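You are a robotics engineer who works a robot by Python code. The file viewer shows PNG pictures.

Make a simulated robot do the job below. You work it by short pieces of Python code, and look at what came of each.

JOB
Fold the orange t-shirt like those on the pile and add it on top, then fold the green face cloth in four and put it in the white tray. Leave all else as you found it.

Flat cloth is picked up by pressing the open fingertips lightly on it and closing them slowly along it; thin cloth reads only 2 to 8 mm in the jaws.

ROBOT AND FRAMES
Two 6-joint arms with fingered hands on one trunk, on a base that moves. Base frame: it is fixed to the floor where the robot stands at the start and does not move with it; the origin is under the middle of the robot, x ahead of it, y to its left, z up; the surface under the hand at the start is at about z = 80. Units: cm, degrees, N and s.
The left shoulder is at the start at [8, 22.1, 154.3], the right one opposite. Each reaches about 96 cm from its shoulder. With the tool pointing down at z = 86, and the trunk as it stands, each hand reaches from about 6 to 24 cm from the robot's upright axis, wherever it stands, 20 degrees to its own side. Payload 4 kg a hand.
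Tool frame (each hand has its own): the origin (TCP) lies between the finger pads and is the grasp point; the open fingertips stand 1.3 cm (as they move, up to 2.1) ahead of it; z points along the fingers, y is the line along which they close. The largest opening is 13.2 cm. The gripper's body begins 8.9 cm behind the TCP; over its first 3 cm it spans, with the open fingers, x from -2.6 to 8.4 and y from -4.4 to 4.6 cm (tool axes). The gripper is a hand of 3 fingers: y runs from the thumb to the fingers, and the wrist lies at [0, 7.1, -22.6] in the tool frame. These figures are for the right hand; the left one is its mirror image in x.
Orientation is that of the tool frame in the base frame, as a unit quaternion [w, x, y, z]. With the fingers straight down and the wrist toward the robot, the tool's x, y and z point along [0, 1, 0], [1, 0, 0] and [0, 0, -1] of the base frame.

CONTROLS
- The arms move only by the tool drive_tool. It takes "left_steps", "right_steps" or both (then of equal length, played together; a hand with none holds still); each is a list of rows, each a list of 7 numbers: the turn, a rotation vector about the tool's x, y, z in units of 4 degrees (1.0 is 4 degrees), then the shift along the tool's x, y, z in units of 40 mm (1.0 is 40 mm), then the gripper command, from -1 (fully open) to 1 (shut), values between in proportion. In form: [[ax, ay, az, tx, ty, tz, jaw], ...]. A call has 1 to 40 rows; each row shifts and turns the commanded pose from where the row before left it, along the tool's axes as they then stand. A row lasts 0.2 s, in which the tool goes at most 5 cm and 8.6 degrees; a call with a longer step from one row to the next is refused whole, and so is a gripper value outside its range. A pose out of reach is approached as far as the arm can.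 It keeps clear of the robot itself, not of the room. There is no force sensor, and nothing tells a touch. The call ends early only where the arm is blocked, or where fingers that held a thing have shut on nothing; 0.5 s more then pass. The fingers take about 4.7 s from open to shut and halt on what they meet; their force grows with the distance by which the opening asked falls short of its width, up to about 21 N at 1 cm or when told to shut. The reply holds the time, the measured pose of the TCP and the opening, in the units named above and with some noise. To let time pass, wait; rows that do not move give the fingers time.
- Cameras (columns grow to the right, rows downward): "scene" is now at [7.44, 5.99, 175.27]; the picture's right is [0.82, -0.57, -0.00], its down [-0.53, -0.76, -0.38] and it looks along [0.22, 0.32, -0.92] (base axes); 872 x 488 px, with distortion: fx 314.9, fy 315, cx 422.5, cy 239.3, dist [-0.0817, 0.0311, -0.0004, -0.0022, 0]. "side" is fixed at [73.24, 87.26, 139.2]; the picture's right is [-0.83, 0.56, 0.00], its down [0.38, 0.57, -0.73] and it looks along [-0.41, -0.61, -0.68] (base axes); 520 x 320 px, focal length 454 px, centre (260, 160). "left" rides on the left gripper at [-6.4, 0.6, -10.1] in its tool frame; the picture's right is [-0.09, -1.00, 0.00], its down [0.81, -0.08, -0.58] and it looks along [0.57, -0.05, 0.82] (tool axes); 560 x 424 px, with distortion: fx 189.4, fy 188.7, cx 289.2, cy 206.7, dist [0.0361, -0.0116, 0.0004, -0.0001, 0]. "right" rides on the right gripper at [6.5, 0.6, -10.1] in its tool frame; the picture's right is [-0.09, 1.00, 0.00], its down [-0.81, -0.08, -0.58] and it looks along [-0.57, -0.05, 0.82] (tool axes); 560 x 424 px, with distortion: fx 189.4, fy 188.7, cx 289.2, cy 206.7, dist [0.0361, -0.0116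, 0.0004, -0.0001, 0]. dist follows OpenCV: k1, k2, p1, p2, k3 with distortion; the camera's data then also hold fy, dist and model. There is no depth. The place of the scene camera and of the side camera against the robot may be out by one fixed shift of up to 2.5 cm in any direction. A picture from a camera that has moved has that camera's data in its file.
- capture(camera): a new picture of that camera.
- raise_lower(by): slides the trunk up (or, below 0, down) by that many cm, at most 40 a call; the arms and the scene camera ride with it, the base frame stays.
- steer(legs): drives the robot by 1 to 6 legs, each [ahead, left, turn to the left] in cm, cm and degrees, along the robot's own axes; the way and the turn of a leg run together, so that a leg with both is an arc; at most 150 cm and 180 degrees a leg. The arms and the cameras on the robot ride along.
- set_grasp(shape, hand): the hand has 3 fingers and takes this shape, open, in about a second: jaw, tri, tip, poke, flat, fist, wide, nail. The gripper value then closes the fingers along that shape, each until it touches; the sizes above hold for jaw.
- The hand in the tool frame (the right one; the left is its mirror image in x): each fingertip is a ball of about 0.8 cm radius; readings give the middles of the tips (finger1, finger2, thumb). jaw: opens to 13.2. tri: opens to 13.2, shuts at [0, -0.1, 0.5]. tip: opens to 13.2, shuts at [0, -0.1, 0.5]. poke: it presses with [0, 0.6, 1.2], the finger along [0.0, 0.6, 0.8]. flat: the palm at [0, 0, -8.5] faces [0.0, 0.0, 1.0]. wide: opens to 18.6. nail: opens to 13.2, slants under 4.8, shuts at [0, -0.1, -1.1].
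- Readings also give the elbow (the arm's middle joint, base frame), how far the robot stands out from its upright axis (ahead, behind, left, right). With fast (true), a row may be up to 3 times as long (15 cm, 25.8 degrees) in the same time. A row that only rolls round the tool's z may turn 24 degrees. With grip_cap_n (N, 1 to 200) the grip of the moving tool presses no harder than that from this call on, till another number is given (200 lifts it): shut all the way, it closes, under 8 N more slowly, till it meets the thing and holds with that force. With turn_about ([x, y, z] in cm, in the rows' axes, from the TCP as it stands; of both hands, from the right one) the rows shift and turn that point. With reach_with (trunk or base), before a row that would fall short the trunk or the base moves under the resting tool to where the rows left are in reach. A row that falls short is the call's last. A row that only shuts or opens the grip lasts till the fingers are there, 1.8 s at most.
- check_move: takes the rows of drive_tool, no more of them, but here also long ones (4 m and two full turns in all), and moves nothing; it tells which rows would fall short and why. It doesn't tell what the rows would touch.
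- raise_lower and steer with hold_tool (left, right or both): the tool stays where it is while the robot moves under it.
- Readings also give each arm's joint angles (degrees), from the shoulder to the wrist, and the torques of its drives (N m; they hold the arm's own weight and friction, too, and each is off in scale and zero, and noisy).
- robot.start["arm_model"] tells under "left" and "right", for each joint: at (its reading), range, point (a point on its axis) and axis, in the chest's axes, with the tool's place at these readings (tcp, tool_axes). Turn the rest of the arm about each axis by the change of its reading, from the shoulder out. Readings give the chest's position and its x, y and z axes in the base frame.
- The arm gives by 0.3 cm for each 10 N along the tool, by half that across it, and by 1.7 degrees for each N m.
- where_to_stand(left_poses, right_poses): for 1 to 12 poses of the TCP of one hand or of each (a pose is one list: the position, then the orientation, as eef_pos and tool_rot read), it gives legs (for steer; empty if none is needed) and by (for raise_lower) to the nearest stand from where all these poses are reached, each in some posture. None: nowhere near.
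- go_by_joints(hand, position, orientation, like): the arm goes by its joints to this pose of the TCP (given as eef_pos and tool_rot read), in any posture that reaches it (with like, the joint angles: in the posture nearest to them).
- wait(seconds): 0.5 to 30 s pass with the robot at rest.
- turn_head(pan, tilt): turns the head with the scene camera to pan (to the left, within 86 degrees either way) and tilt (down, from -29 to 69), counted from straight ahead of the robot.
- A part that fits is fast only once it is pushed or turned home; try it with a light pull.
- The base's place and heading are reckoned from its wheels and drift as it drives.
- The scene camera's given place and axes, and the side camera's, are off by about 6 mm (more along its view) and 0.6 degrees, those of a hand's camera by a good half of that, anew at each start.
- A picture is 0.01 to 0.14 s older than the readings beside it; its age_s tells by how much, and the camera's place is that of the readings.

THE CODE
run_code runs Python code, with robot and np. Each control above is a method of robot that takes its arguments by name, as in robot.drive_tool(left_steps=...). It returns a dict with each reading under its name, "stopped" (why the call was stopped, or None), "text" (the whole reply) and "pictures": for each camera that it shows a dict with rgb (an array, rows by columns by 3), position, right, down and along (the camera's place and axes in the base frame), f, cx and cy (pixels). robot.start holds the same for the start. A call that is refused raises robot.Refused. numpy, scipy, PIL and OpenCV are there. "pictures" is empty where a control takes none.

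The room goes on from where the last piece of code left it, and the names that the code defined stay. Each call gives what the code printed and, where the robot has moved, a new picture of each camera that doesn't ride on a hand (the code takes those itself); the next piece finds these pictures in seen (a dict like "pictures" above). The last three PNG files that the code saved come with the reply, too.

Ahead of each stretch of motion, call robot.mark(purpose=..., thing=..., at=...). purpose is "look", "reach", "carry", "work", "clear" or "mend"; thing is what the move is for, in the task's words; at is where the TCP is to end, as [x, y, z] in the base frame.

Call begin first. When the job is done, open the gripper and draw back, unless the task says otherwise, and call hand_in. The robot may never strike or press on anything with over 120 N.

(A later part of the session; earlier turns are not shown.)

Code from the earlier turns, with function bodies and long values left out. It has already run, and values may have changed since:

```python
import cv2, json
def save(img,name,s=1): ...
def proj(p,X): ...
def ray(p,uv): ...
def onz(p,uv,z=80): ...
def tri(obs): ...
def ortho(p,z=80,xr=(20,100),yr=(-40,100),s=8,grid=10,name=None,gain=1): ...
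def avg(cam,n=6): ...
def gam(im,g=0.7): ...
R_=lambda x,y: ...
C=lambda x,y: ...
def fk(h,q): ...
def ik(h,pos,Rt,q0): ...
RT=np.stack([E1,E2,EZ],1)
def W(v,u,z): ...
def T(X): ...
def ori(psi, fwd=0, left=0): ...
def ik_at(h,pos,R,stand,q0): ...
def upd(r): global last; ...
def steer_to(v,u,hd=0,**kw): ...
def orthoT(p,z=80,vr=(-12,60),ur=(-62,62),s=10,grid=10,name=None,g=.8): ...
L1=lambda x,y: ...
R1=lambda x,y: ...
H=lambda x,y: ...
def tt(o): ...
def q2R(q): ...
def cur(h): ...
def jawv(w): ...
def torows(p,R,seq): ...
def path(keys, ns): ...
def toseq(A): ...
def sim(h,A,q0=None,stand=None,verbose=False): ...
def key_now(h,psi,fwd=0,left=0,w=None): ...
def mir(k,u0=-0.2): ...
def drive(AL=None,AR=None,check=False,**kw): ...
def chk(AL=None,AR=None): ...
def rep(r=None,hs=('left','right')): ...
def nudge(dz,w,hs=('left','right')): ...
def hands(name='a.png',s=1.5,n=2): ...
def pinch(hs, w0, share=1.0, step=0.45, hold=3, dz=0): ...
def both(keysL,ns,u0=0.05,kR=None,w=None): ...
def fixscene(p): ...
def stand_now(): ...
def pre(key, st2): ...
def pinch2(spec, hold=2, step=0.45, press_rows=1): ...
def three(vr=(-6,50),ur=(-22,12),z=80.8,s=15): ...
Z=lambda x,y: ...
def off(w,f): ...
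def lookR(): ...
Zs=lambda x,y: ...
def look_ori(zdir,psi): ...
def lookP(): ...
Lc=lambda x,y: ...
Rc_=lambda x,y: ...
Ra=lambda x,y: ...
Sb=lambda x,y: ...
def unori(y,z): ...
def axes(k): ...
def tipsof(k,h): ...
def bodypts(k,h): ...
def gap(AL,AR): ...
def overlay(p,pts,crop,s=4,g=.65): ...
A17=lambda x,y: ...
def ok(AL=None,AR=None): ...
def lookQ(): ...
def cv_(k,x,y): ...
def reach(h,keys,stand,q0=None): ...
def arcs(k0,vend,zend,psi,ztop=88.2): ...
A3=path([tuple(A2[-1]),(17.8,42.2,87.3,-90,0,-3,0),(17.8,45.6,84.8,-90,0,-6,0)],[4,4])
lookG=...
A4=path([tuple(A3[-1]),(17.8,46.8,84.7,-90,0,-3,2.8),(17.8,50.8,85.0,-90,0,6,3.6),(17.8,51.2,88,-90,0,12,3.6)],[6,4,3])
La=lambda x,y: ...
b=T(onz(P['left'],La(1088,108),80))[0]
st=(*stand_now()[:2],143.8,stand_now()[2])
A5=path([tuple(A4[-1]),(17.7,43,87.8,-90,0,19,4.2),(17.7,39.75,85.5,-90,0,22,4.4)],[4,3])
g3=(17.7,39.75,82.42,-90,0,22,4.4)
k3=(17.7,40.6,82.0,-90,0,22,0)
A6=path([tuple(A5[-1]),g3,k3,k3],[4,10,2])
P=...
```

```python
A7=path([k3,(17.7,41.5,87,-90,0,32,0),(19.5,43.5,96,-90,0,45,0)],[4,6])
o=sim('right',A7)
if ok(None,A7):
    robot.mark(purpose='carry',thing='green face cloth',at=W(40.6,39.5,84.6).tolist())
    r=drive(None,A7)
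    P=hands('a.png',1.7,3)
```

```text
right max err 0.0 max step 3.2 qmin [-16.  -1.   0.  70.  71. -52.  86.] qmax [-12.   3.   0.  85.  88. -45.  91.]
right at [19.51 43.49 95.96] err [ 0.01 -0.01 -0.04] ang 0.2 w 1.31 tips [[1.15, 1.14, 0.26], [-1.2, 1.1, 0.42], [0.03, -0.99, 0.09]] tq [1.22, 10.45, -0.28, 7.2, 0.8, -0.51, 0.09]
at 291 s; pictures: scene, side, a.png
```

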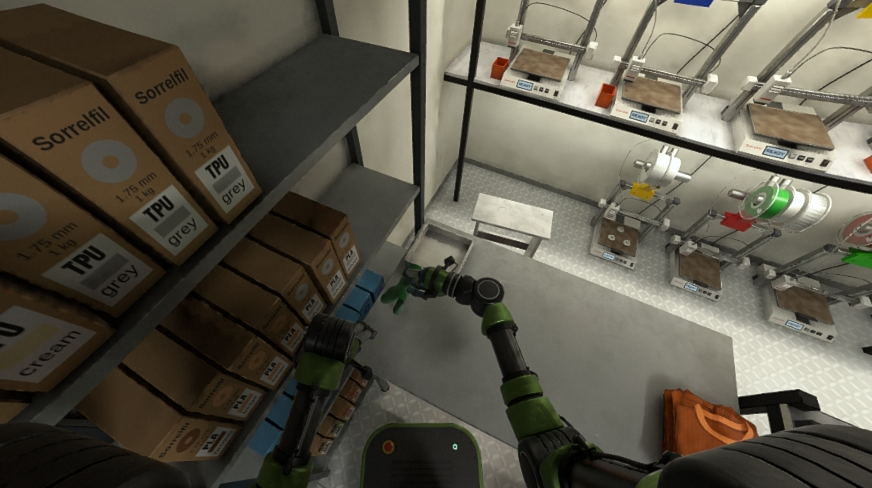

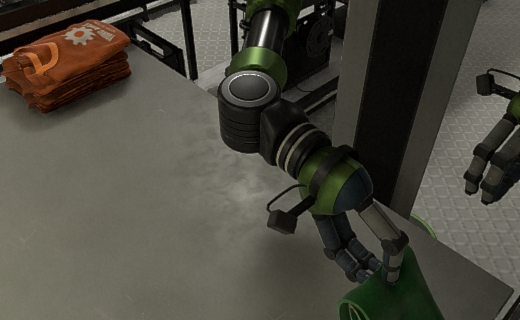

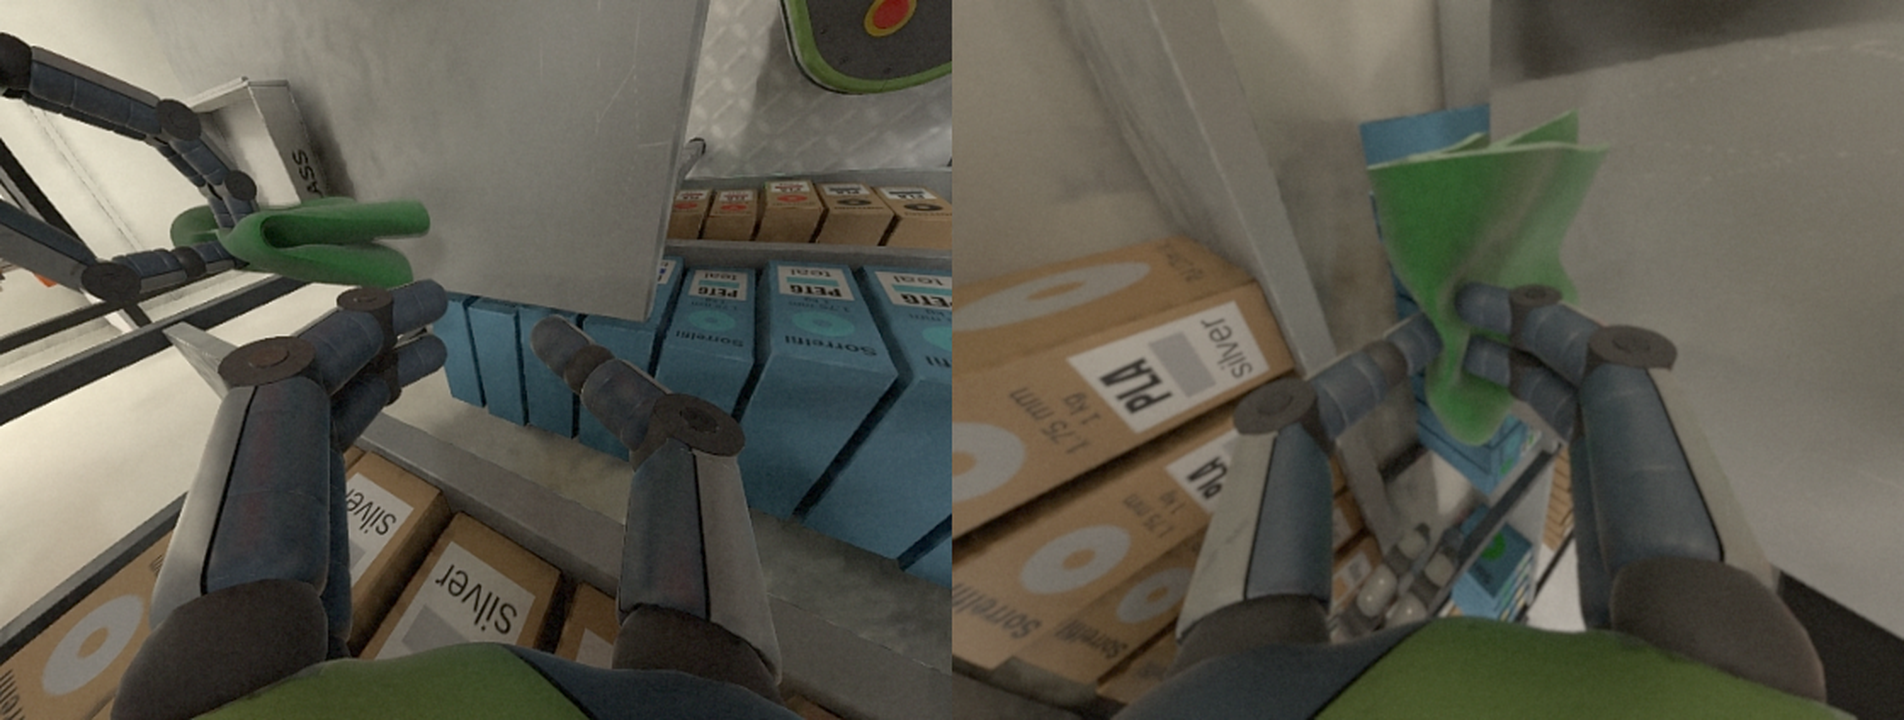

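```python
sc=avg('scene',4);sd=avg('side',3);S=fixscene(sc)
save(np.hstack([cv2.resize(gam(sc['rgb'][210:330,360:490],.6),None,fx=7,fy=7,interpolation=cv2.INTER_CUBIC),cv2.resize(gam(sd['rgb'][200:320,320:460],.55),None,fx=7,fy=7,interpolation=cv2.INTER_CUBIC)]),'a.png')
print(T(P['left']['position']),T(P['right']['position']))
def onv(p,uv,v):
    d=ray(p,uv)[0]@RT;o=T(p['position']);return (o+d*(v-o[0])/d[0]).round(1)
for n,uv in [('bot near',(430,218)),('top near',(410,277)),('fold near',(228,235))]: print(n,[onv(P['left'],A17(*uv),v) for v in (12,13,14,15)])
for n,uv in [('top far',(1367,165)),('mid',(1485,133)),('bot far',(1577,113)),('fold far',(1607,148))]: print(n,[onv(P['right'],A17(uv[0]-952,uv[1]),v) for v in (24.5,25,25.5,26)])
save(np.hstack([orthoT(S,z=z,vr=(26,56),ur=(28,58),s=22,grid=2,g=.7) for z in (80,84)]),'b.png')
```

```text
[ -6.2   39.67 104.95] [ 25.91  35.82 102.63]
bot near [array([12. , 44.9, 86.1]), array([13. , 45.2, 85.1]), array([14. , 45.4, 84. ]), array([15. , 45.7, 83. ])]
top near [array([12. , 48.1, 89.6]), array([13. , 48.6, 88.7]), array([14. , 49.1, 87.9]), array([15. , 49.5, 87. ])]
fold near [array([12. , 42.4, 98.8]), array([13. , 42.5, 98.5]), array([14. , 42.7, 98.2]), array([15. , 42.8, 97.8])]
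top far [array([24.5, 52.9, 91.6]), array([25. , 46.8, 95.5]), array([25.5, 40.7, 99.4]), array([ 26. ,  34.7, 103.4])]
mid [array([24.5, 65. , 66.8]), array([25. , 54.6, 79.6]), array([25.5, 44.2, 92.3]), array([ 26. ,  33.8, 105. ])]
bot far [array([24.5, 85.9,  3.8]), array([25. , 68.1, 39. ]), array([25.5, 50.3, 74.1]), array([ 26. ,  32.4, 109.3])]
fold far [array([24.5, 41.9, 87.8]), array([25. , 39.8, 93.1]), array([25.5, 37.6, 98.4]), array([ 26. ,  35.4, 103.6])]
at 291 s; pictures: a.png, b.png
```

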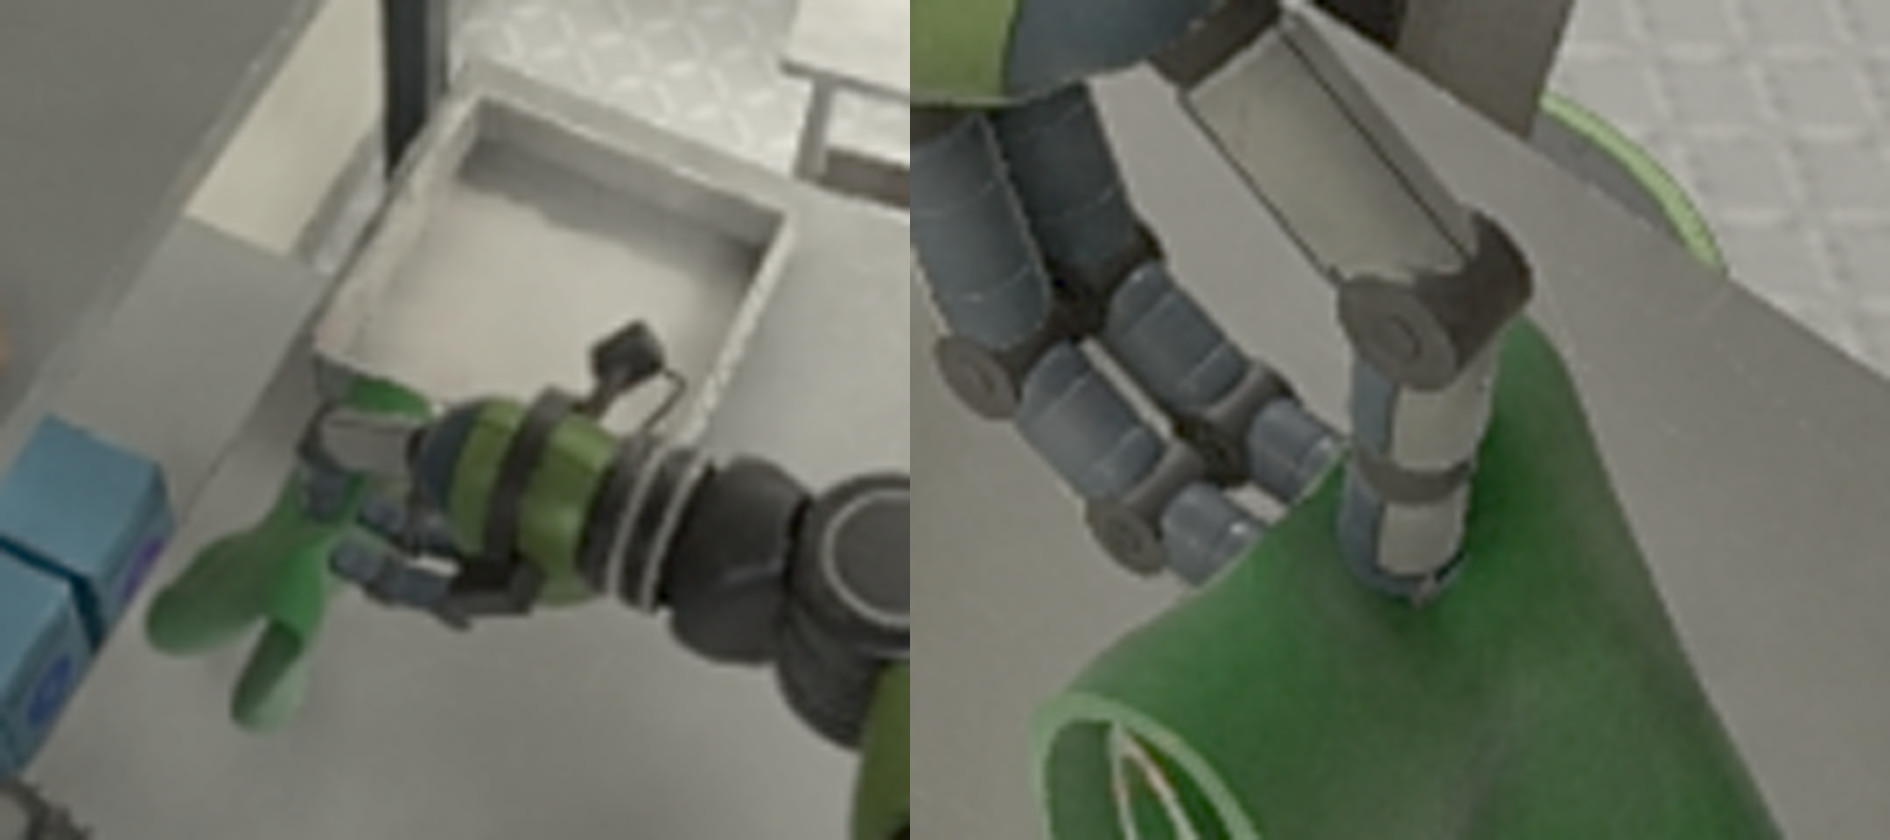

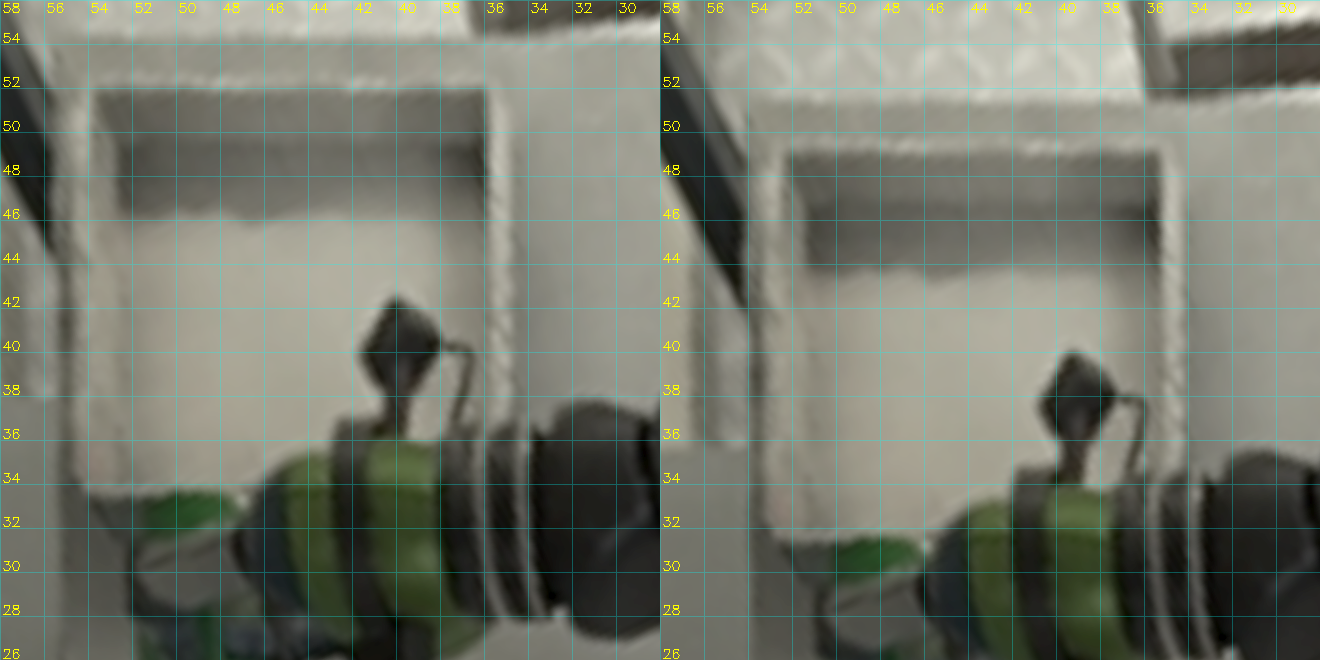

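```python
A8=path([tuple(A7[-1]),(29,44.5,98.3,-90,0,45,0),(40.9,45.3,98.3,-90,0,45,0)],[5,7])
o=sim('right',A8)
if ok(None,A8):
    r=drive(None,A8)
    P=hands('a.png',1.7,3)
    sc=avg('scene',4);S=fixscene(sc)
    save(cv2.resize(gam(sc['rgb'][190:310,370:500],.6),None,fx=7,fy=7,interpolation=cv2.INTER_CUBIC),'c.png')
    save(np.hstack([orthoT(P[c],z=84,vr=(26,56),ur=(28,58),s=22,grid=2,g=.7) for c in ('left','right')]),'b.png')
```

```text
right max err 0.0 max step 7.7 qmin [-10.   2.   0.  36.  87. -64.  72.] qmax [  1.  36.   0.  83.  93. -53.  88.]
right at [40.89 45.3  98.37] err [-0.01 -0.    0.07] ang 0.3 w 1.31 tips [[1.15, 1.14, 0.26], [-1.2, 1.1, 0.42], [0.03, -0.99, 0.09]] tq [0.87, 22.08, -0.32, 6.34, 0.89, -0.61, 0.02]
at 294 s; pictures: scene, side, a.png, c.png, b.png
```

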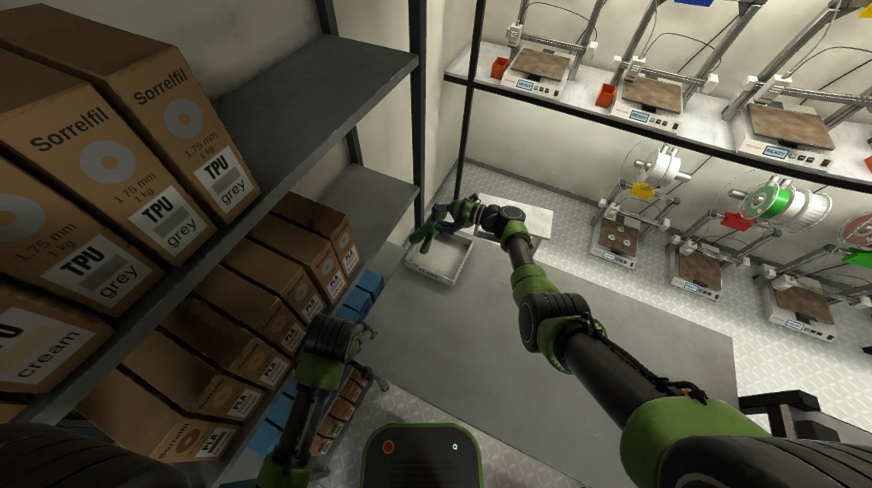

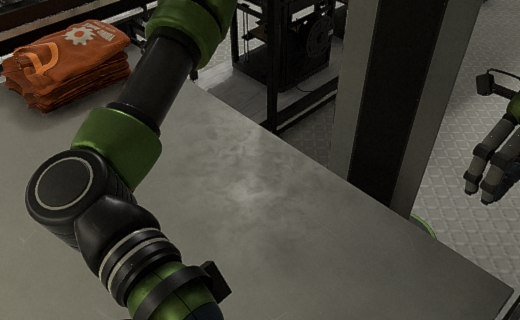

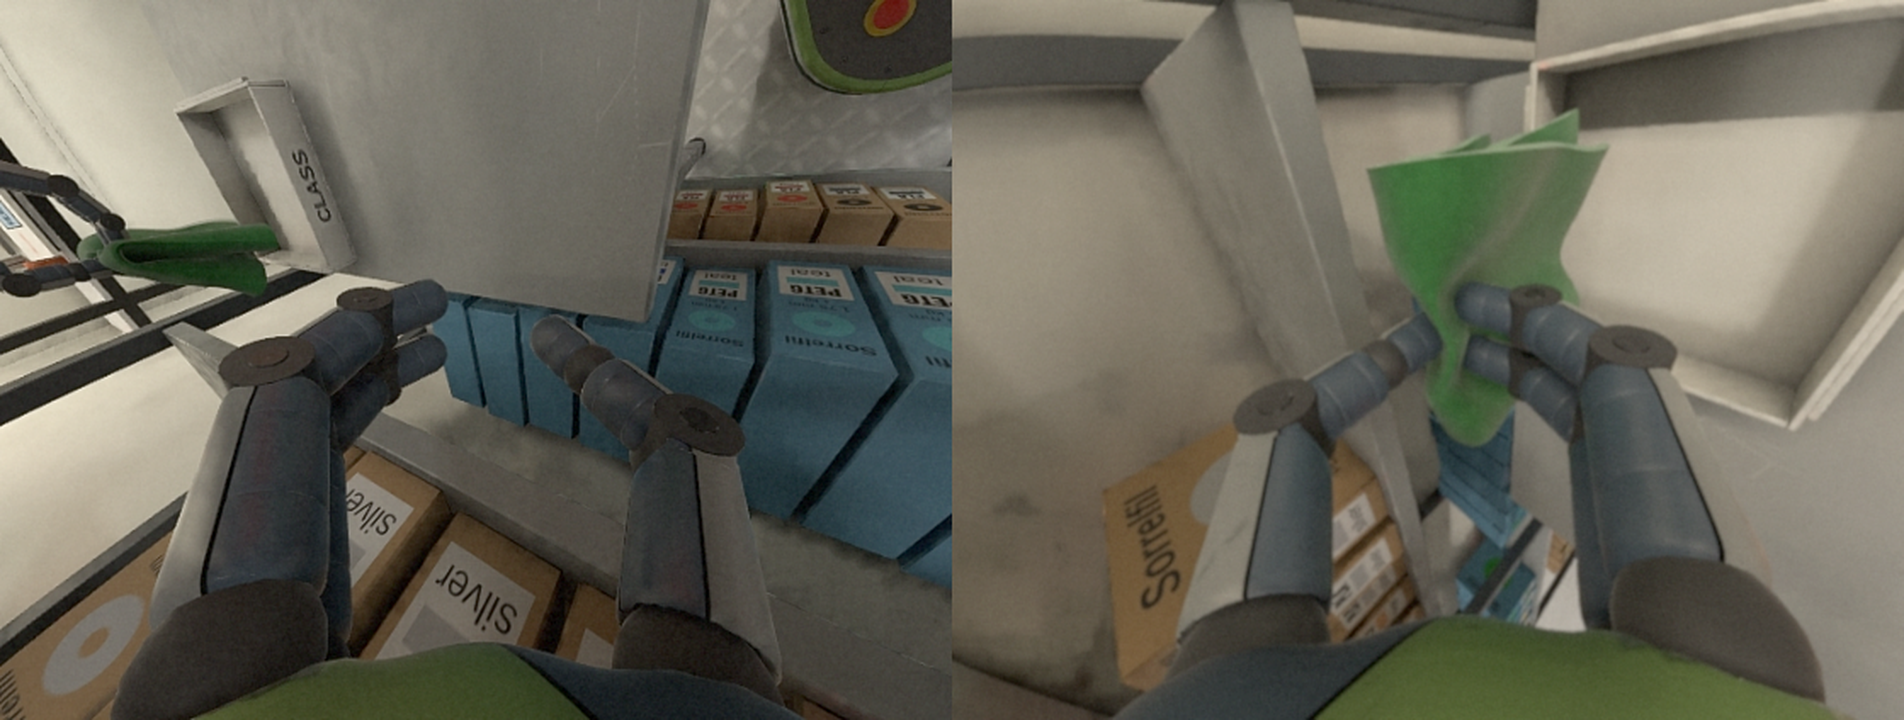

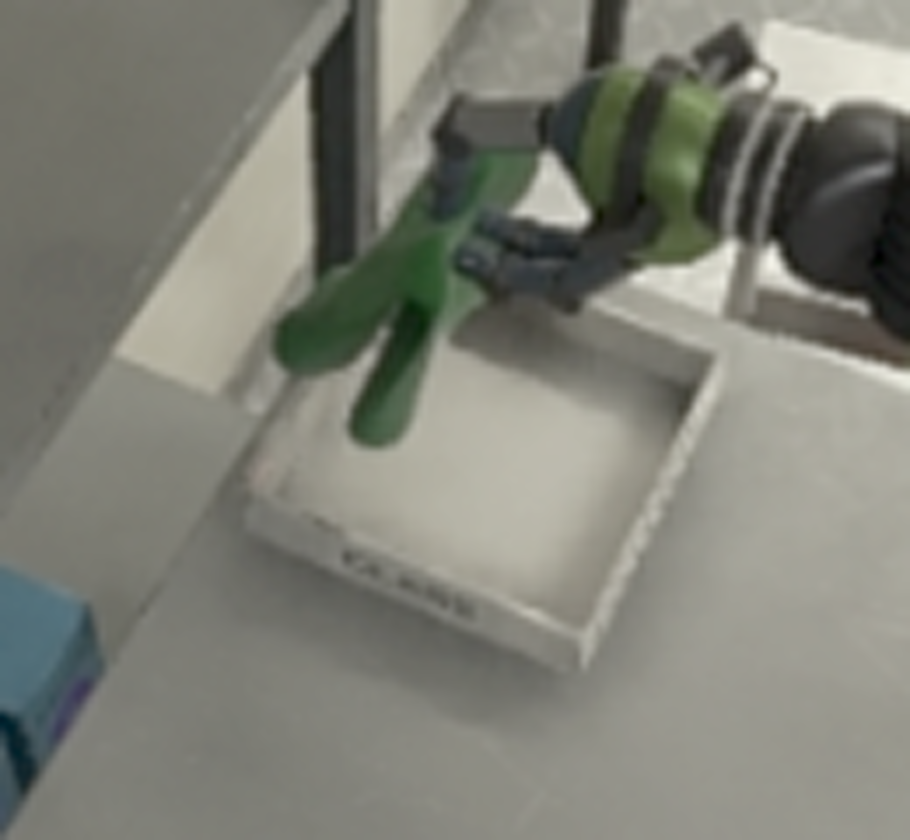

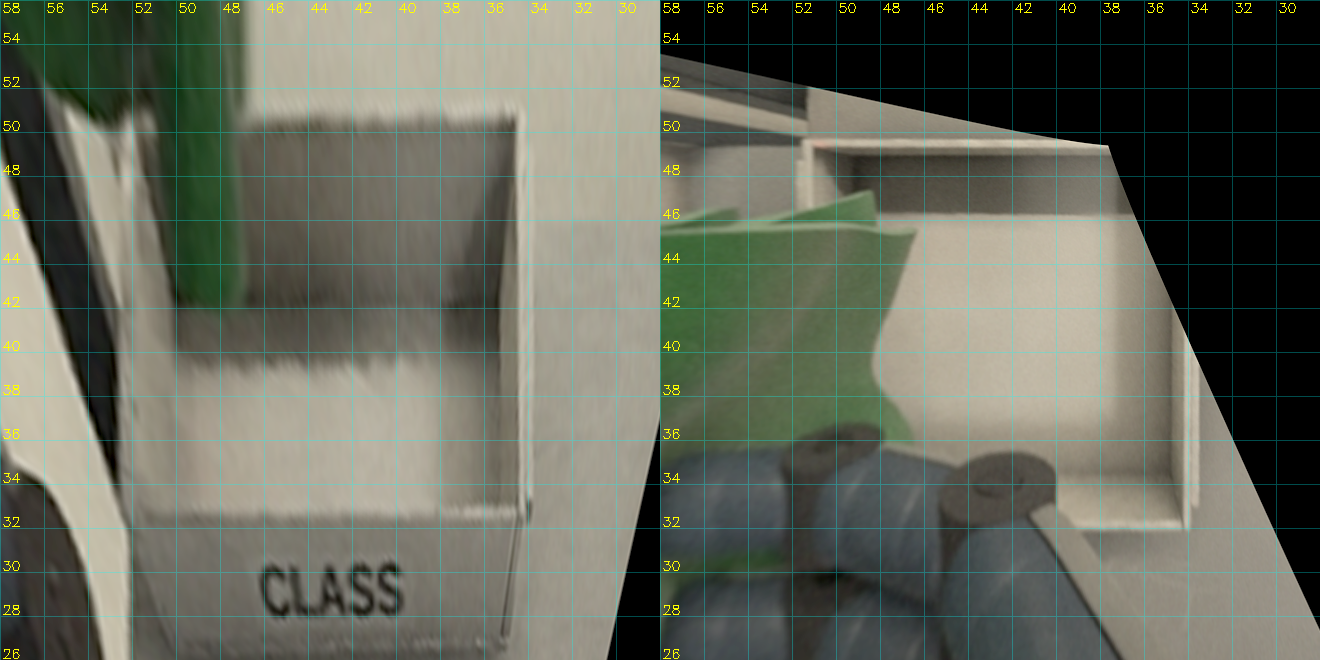

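```python
Sc=lambda x,y:(370+(x+.5)/7-.5,190+(y+.5)/7-.5)
print('bot',tt([(P['left'],A17(279,238)),(S,Sc(378,435))]))
print('top',tt([(P['left'],A17(266,278)),(S,Sc(300,355))]))
print('top far',tt([(P['right'],A17(1367-952,168)),(S,Sc(330,268))]))
print('bot far',tt([(P['right'],A17(1577-952,110)),(S,Sc(452,335))]))
print('NRrim',tt([(P['right'],A17(1795-952,427)),(S,Sc(588,632)),(P['left'],A17(247,82))]))
A9=path([(40.9,45.3,91.3,-90,0,45,0),(40.9,43,87.6,-90,0,34,0),(40.9,39.8,85.3,-90,0,14,0)],[5,5])
st=stand_now()
o=sim('right',A9,stand=(st[0],st[1],144.8,st[2]),verbose=True)
```

```text
bot (array([35.82, 47.6 , 86.36]), [0.05, 0.05])
top (array([36.34, 51.57, 89.61]), [0.4, 0.4])
top far (array([43.67, 54.53, 91.39]), [3.12, 3.12])
bot far (array([47.05, 49.42, 80.42]), [0.73, 0.73])
NRrim (array([32.03, 34.34, 84.12]), [0.42, 0.49, 0.17])
[ 40.9  44.9  90.4 -90.    0.   43.5   0. ] [  1.  37.   0.  32.  93. -64.  71.] 0.0 elb [ 13.  11. 117.] wr [ 41.  24. 102.]
[ 40.9  44.5  89.6 -90.    0.   41.6   0. ] [  1.  37.   0.  32.  91. -63.  71.] 0.0 elb [ 13.  11. 117.] wr [ 41.  24. 102.]
[ 40.9  44.   88.9 -90.    0.   39.3   0. ] [  1.  37.   0.  32.  88. -62.  72.] 0.0 elb [ 13.  11. 117.] wr [ 41.  24. 102.]
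[ 40.9  43.5  88.2 -90.    0.   36.8   0. ] [  0.  37.   0.  33.  85. -61.  74.] 0.0 elb [ 13.  11. 117.] wr [ 41.  24. 102.]
[ 40.9  43.   87.6 -90.    0.   34.    0. ] [  0.  37.   0.  34.  82. -61.  77.] 0.0 elb [ 13.  11. 117.] wr [ 41.  25. 102.]
[ 40.9  42.4  87.  -90.    0.   30.9   0. ] [  0.  37.   0.  35.  78. -60.  80.] 0.0 elb [ 13.  11. 117.] wr [ 41.  25. 103.]
[ 40.9  41.8  86.5 -90.    0.   27.3   0. ] [ -0.  36.   0.  36.  73. -59.  83.] 0.0 elb [ 13.  11. 117.] wr [ 41.  25. 103.]
[ 40.9  41.2  86.1 -90.    0.   23.2   0. ] [ -1.  36.   0.  38.  68. -59.  87.] 0.0 elb [ 13.  11. 117.] wr [ 41.  26. 104.]
[ 40.9  40.5  85.7 -90.    0.   18.8   0. ] [ -1.  37.   0.  39.  62. -59.  91.] 0.0 elb [ 13.  12. 117.] wr [ 41.  27. 105.]
[ 40.9  39.8  85.3 -90.    0.   14.    0. ] [ -2.  37.   0.  39.  56. -59.  96.] 0.0 elb [ 13.  12. 117.] wr [ 41.  27. 105.]
right max err 0.0 max step 7.4 qmin [ -2.  36.   0.  32.  56. -64.  71.] qmax [  1.  37.   0.  39.  93. -59.  96.]
at 294 s; pictures: none, as the robot has not moved
```

```python
r=upd(robot.raise_lower(by=-6.5)); rep()
A9=path([key_now('right',-90,0,45,0),(40.9,43,88.2,-90,0,36,0),(40.9,39.6,85.3,-90,0,18,0)],[5,6])
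o=sim('right',A9)
def lookT():
    P=hands('a.png',1.7,3)
    sc=avg('scene',4);S=fixscene(sc)
    save(np.hstack([cv2.resize(gam(sc['rgb'][190:310,370:500],.6),None,fx=6,fy=6,interpolation=cv2.INTER_CUBIC),cv2.resize(gam(P['left']['rgb'][20:200,30:240],.6),None,fx=4,fy=4,interpolation=cv2.INTER_CUBIC)]),'c.png')
    save(np.hstack([orthoT(q,z=81.5,vr=(26,56),ur=(28,58),s=22,grid=2,g=.7) for q in (S,P['right'])]),'b.png'); return P,S
if ok(None,A9):
    r=drive(None,A9)
P,S=lookT()
```

```text
l [-0.1  46.06 90.46] w 3.07 tipz [0.53 0.46 0.43] tipy [ 2.48  2.48 -2.53] tq [ 0.66  2.37  0.87  5.8  -0.05  0.09  0.  ]
r [40.96 45.36 91.93] w 1.31 tipz [0.26 0.42 0.09] tipy [ 1.14  1.1  -0.99] tq [ 0.92 20.99 -0.31  6.01  0.88 -0.69  0.02]
right max err 0.0 max step 4.6 qmin [ -1.  35.   0.  35.  61. -64.  72.] qmax [  1.  36.   0.  40.  92. -59.  91.]
right at [40.85 39.62 85.23] err [-0.05  0.02 -0.07] ang 0.1 w 1.25 tips [[1.29, 1.23, 0.44], [-1.24, 1.13, 0.36], [0.01, -0.93, 0.11]] tq [0.37, 21.17, -0.38, 6.45, 0.45, -0.47, 0.11]
at 299 s; pictures: scene, side, a.png, c.png, b.png
```

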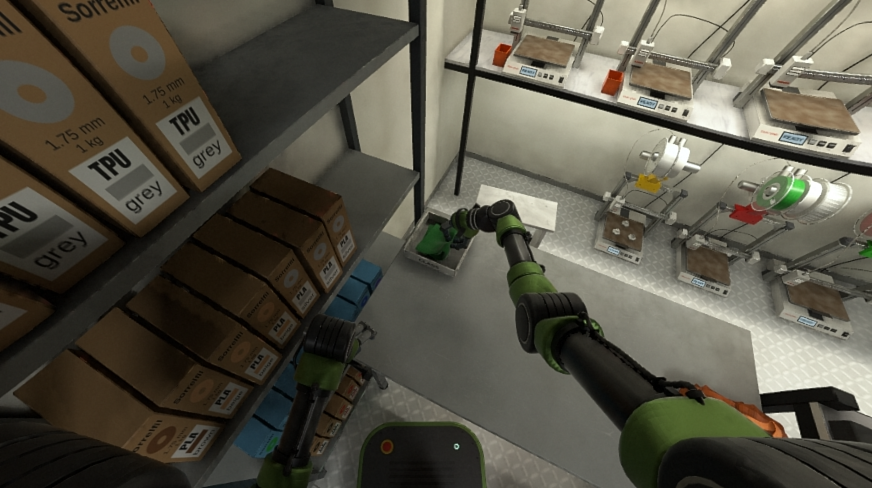

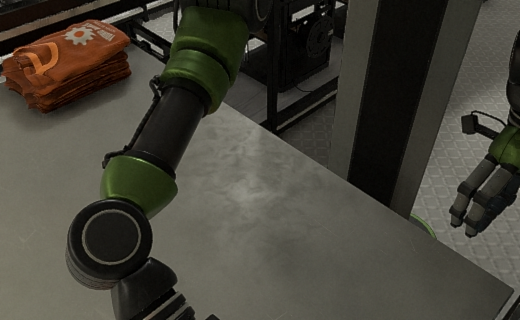

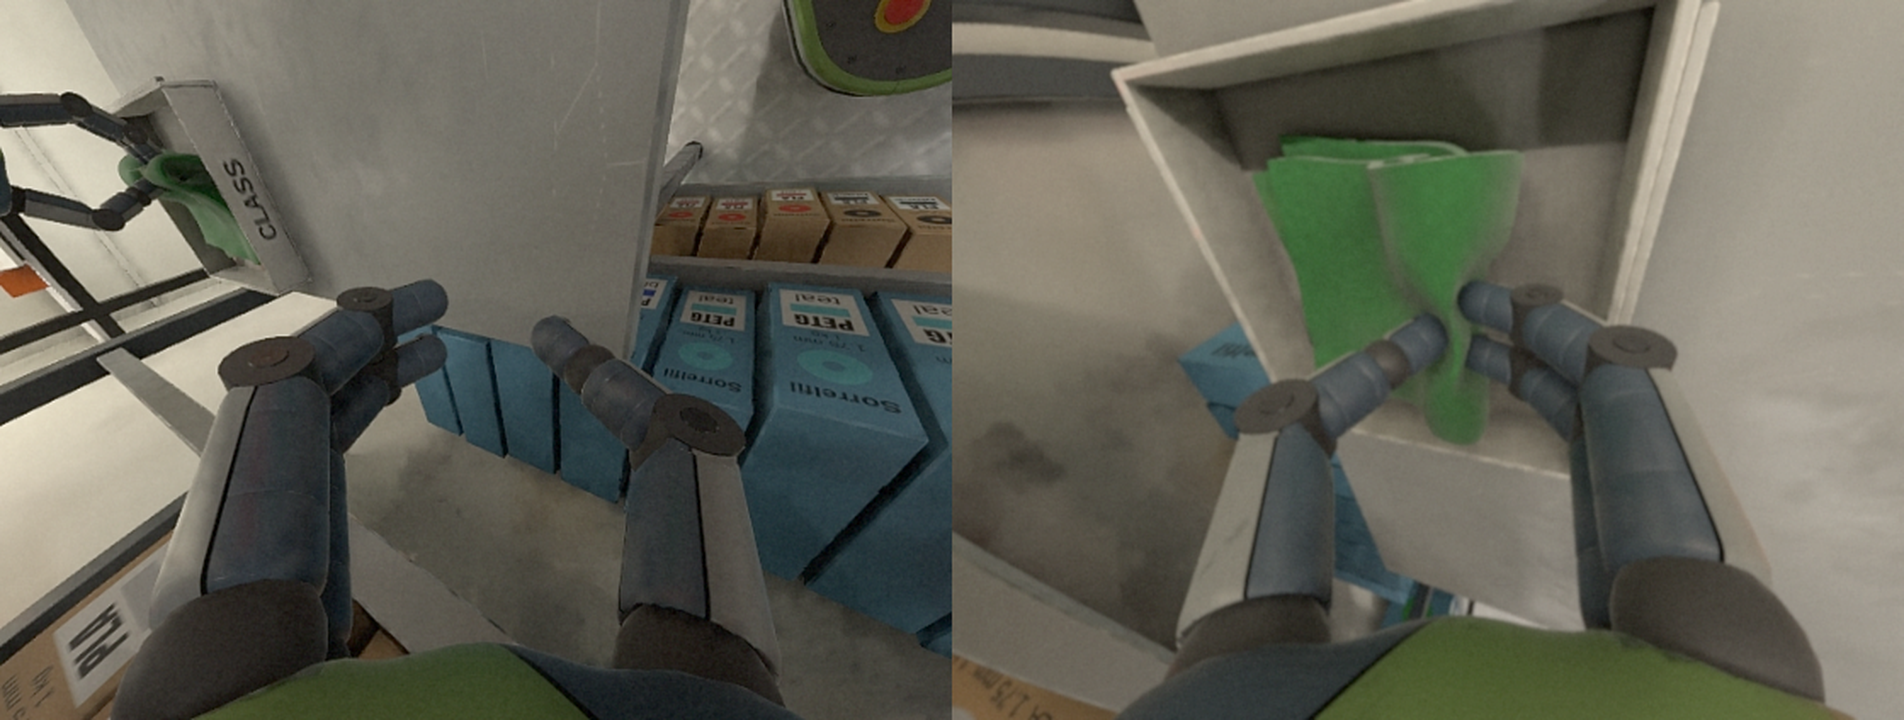

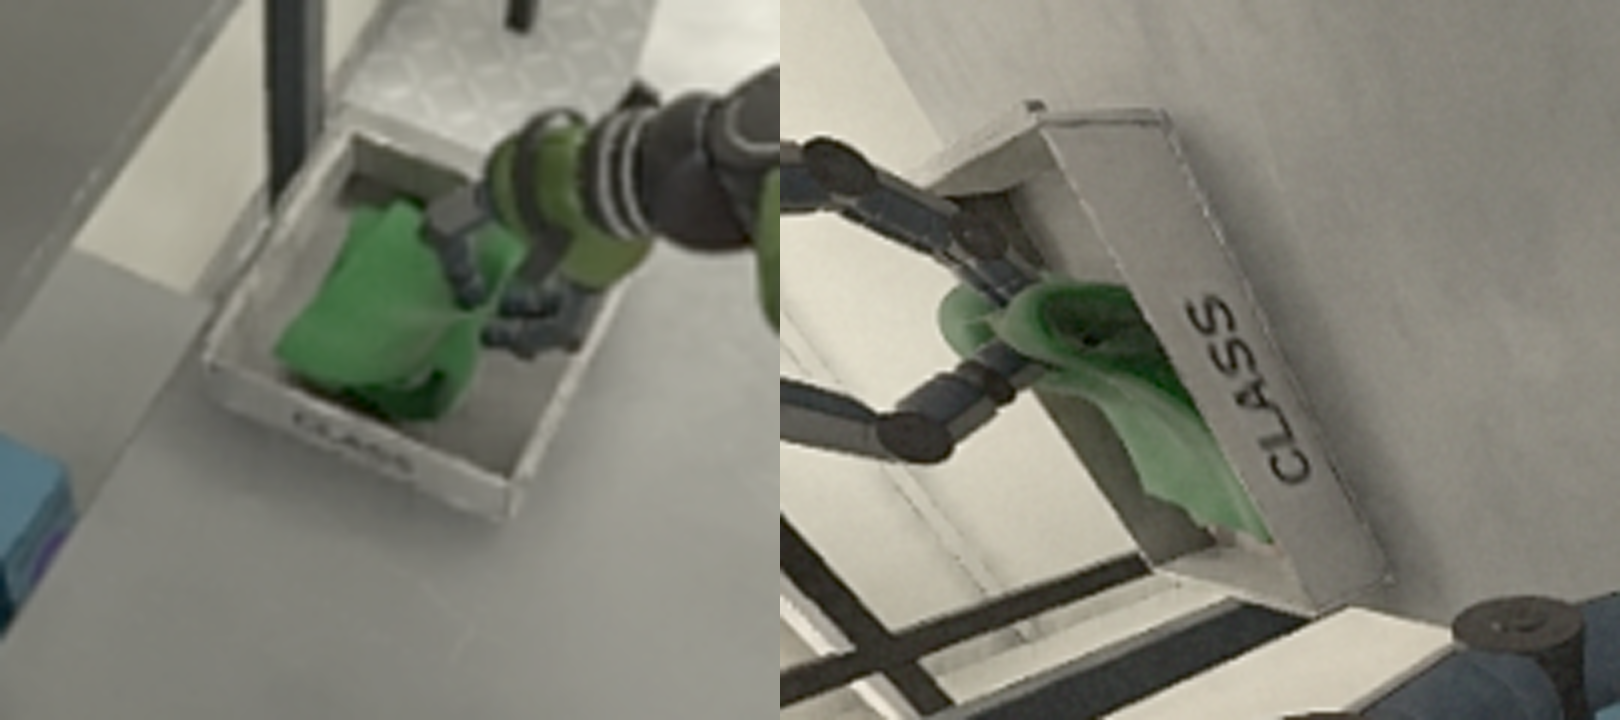

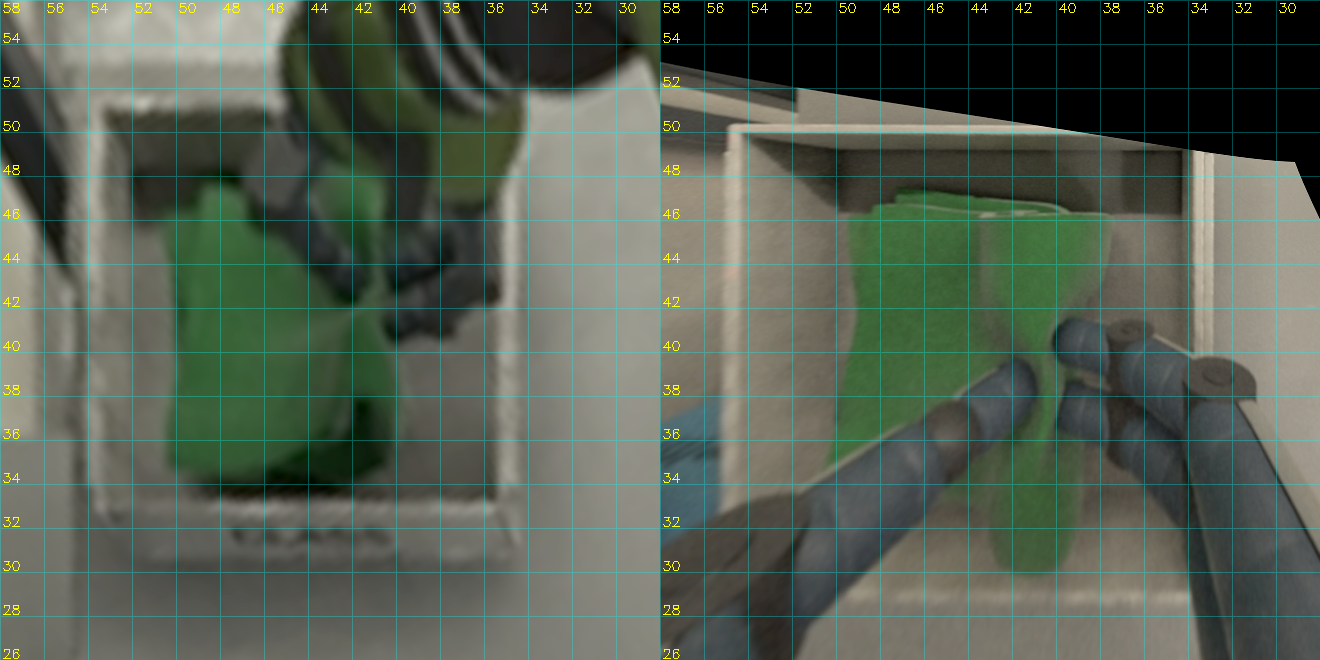

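```python
A10=path([tuple(A9[-1]),(40.9,38.5,84.9,-90,0,12,0),(40.9,37.9,85.8,-90,0,10,2.4),(40.9,36.3,87.6,-90,0,10,3.6),(40,35.5,93,-90,0,10,3.6)],[3,5,3,3])
o=sim('right',A10)
if ok(None,A10):
    robot.mark(purpose='clear',thing='green face cloth',at=W(40,35.5,93).tolist())
    r=drive(None,A10)
P,S=lookT()
```

```text
right max err 0.0 max step 5.5 qmin [ -2.  28.   0.  40.  45. -74.  94.] qmax [ -0.  36.   0.  68.  58. -59. 112.]
right at [39.99 35.49 92.99] err [-0.01 -0.01 -0.01] ang 0.2 w 3.46 tips [[1.22, 2.62, 0.61], [-1.21, 2.62, 0.57], [0.04, -2.75, 0.33]] tq [1.12, 20.44, -0.44, 6.81, 0.4, -0.28, 0.11]
at 302 s; pictures: scene, side, a.png, c.png, b.png
```

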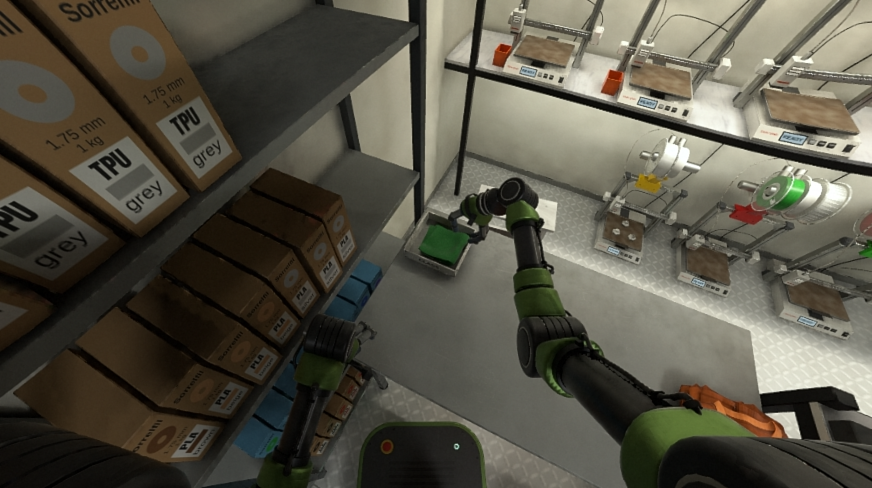

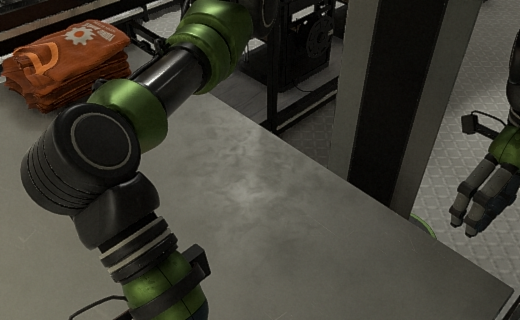

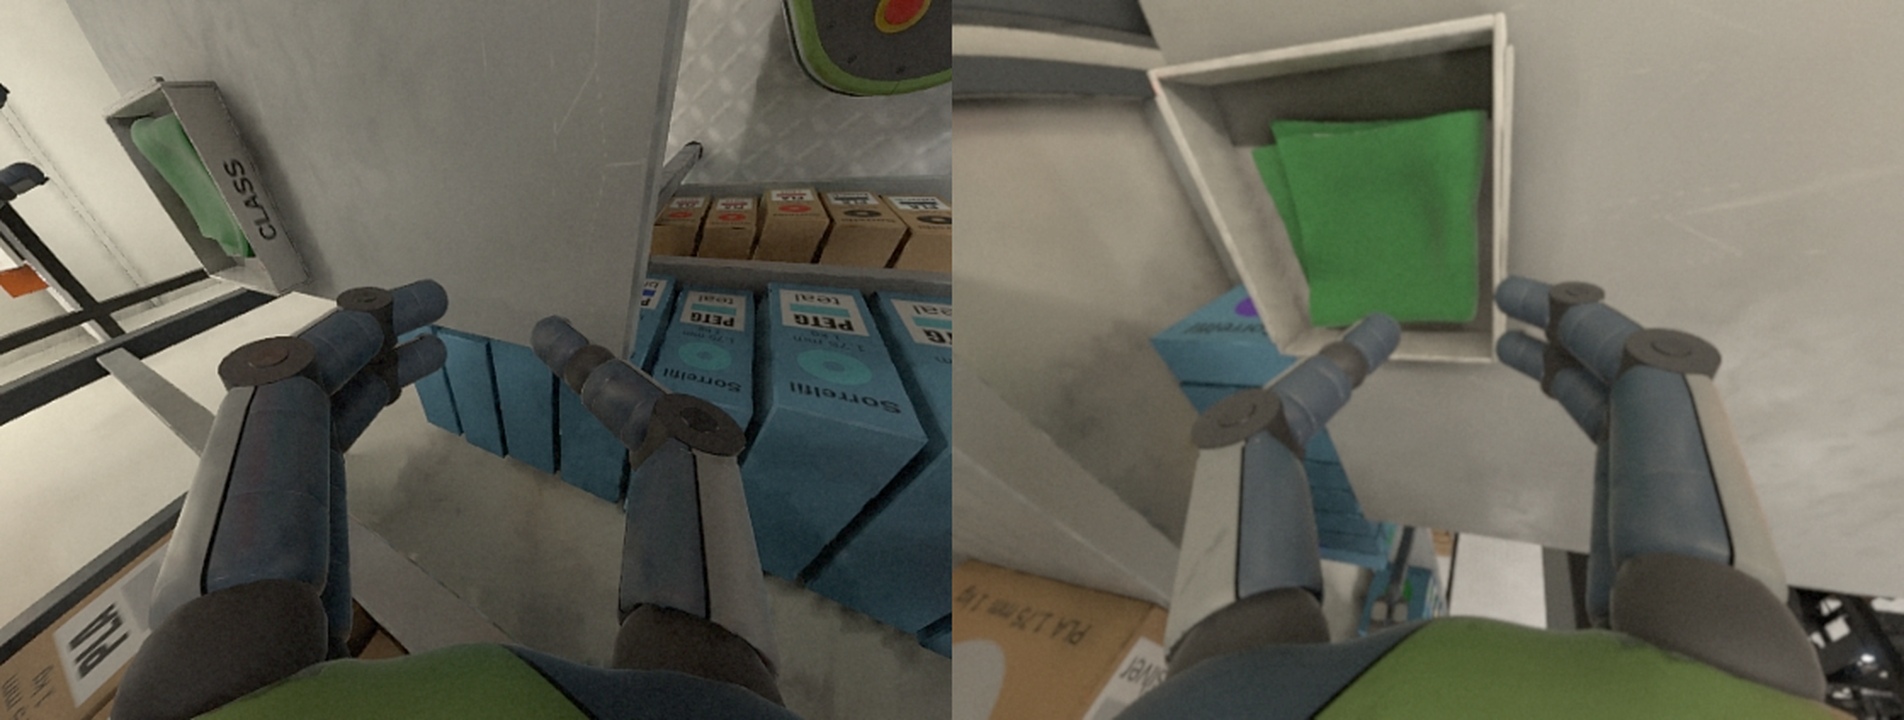

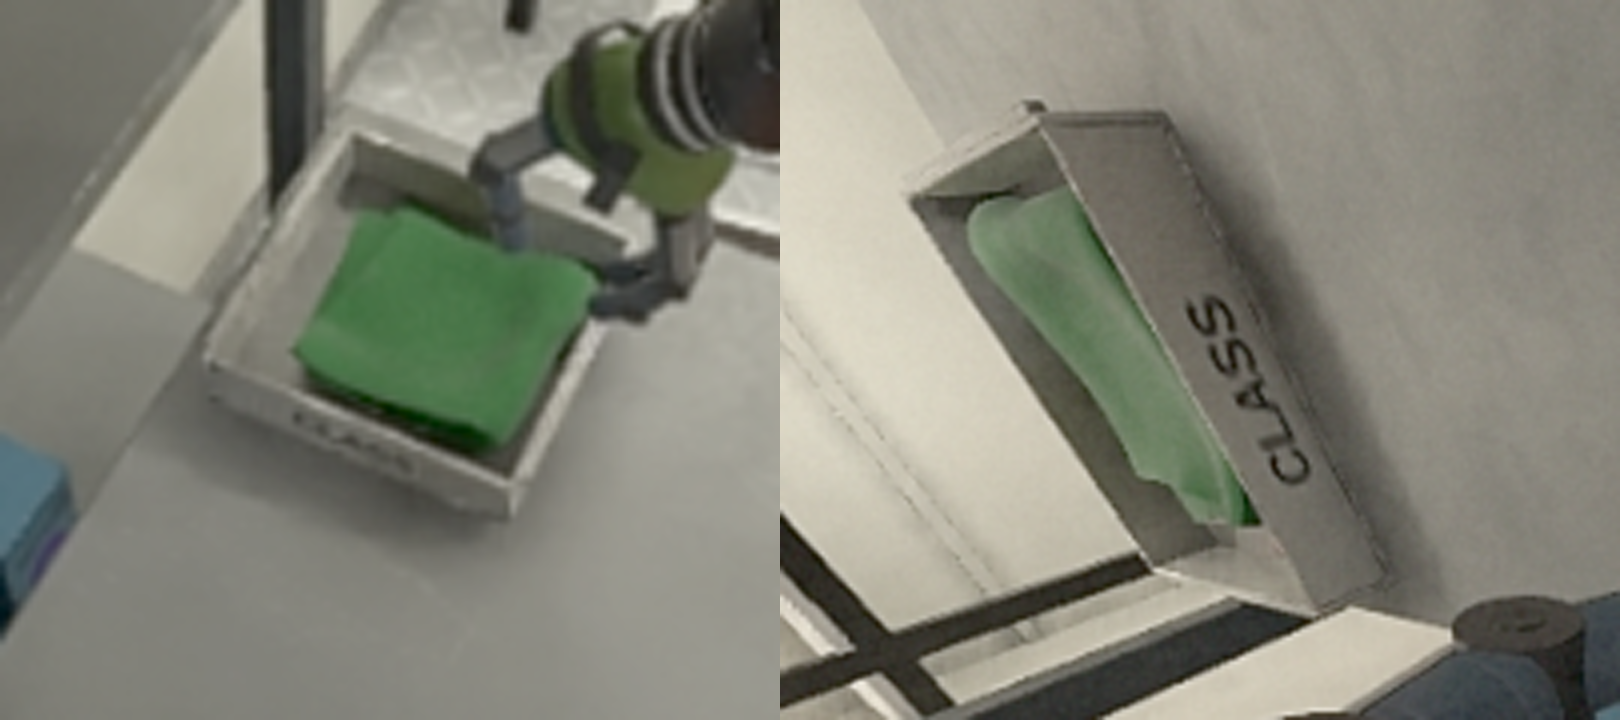

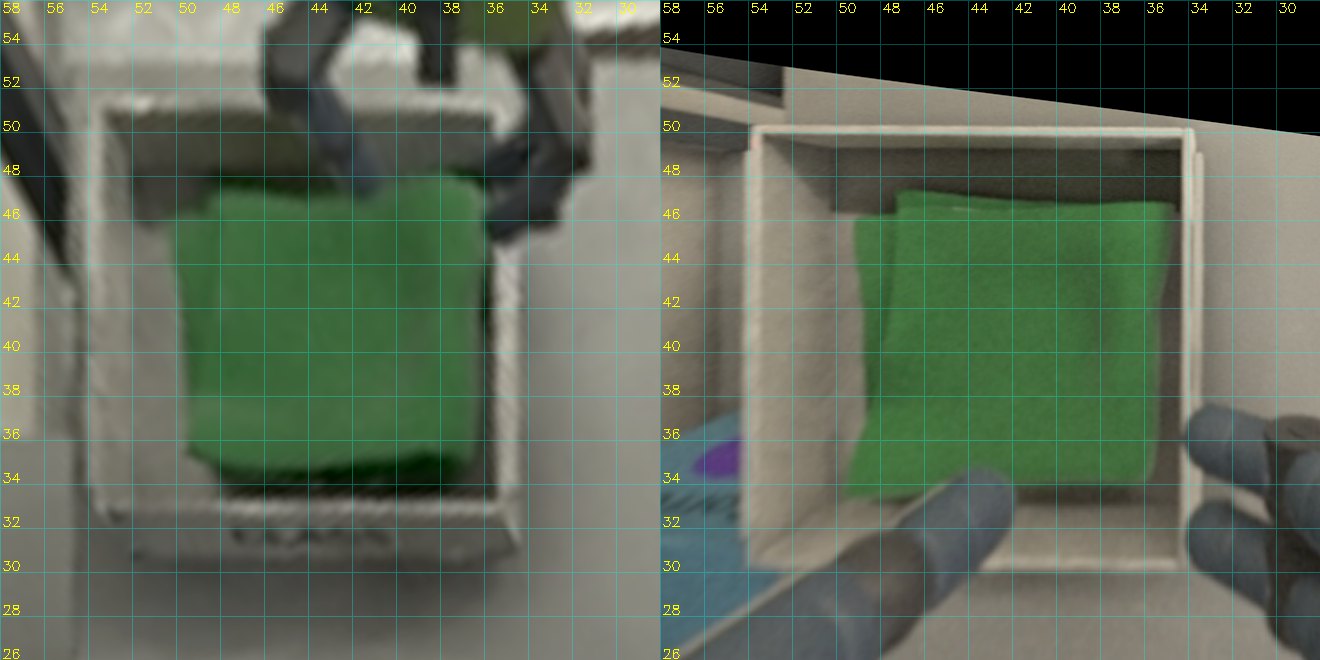

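```python
ZR=path([tuple(A10[-1]),(30,28,99,-82,12,8,7),(12,12,101,-60,28,5,12)],[5,9])
ZL=path([key_now('left',-12,32,0,3.1),(1,44,95,-8,38,0,7),(2,41,99,0,44,0,12)],[5,9])
o=sim('left',ZL);o2=sim('right',ZR);print(gap(ZL,ZR).min())
if ok(ZL,ZR):
    robot.mark(purpose='clear',thing='green face cloth',at=W(12,12,101).tolist())
    r=drive(ZL,ZR)
    sc=avg('scene',4);sd=avg('side',3)
    save(np.hstack([cv2.resize(gam(sc['rgb'][190:310,370:500],.6),None,fx=6,fy=6,interpolation=cv2.INTER_CUBIC),cv2.resize(gam(sd['rgb'][0:120,0:150],.6),None,fx=6,fy=6,interpolation=cv2.INTER_CUBIC)]),'c.png')
```

```text
left max err 0.0 max step 1.7 qmin [ -22.  -25.    0.  127.   -9. -110.  -24.] qmax [ -14.  -22.    0.  138.    0. -109.   -4.]
right max err 0.09 max step 9.7 qmin [ -1. -35.   0.  79.  36. -95.  75.] qmax [ 10.  23.   0. 147.  43. -77. 115.]
13.3
right hand would fall short: row 14 (row 14: joint 3 at its end (1 is at the shoulder); short by 0.8 cm and 1.0 degrees; the last pose is in reach with the trunk moved by 10.0 cm; with reach_with the robot looks for a place from which the rows are in reach)
left fingertips at the last pose, as now bent (base frame): [[33.8, 66.2, 100.4], [33.4, 68.6, 100.3], [30.1, 66.8, 97.0]]
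right fingertips at the last pose, as now bent (base frame): [[49.1, 38.9, 101.5], [47.5, 37.5, 100.4], [45.0, 42.4, 100.3]]
at 302 s; pictures: scene, side
```

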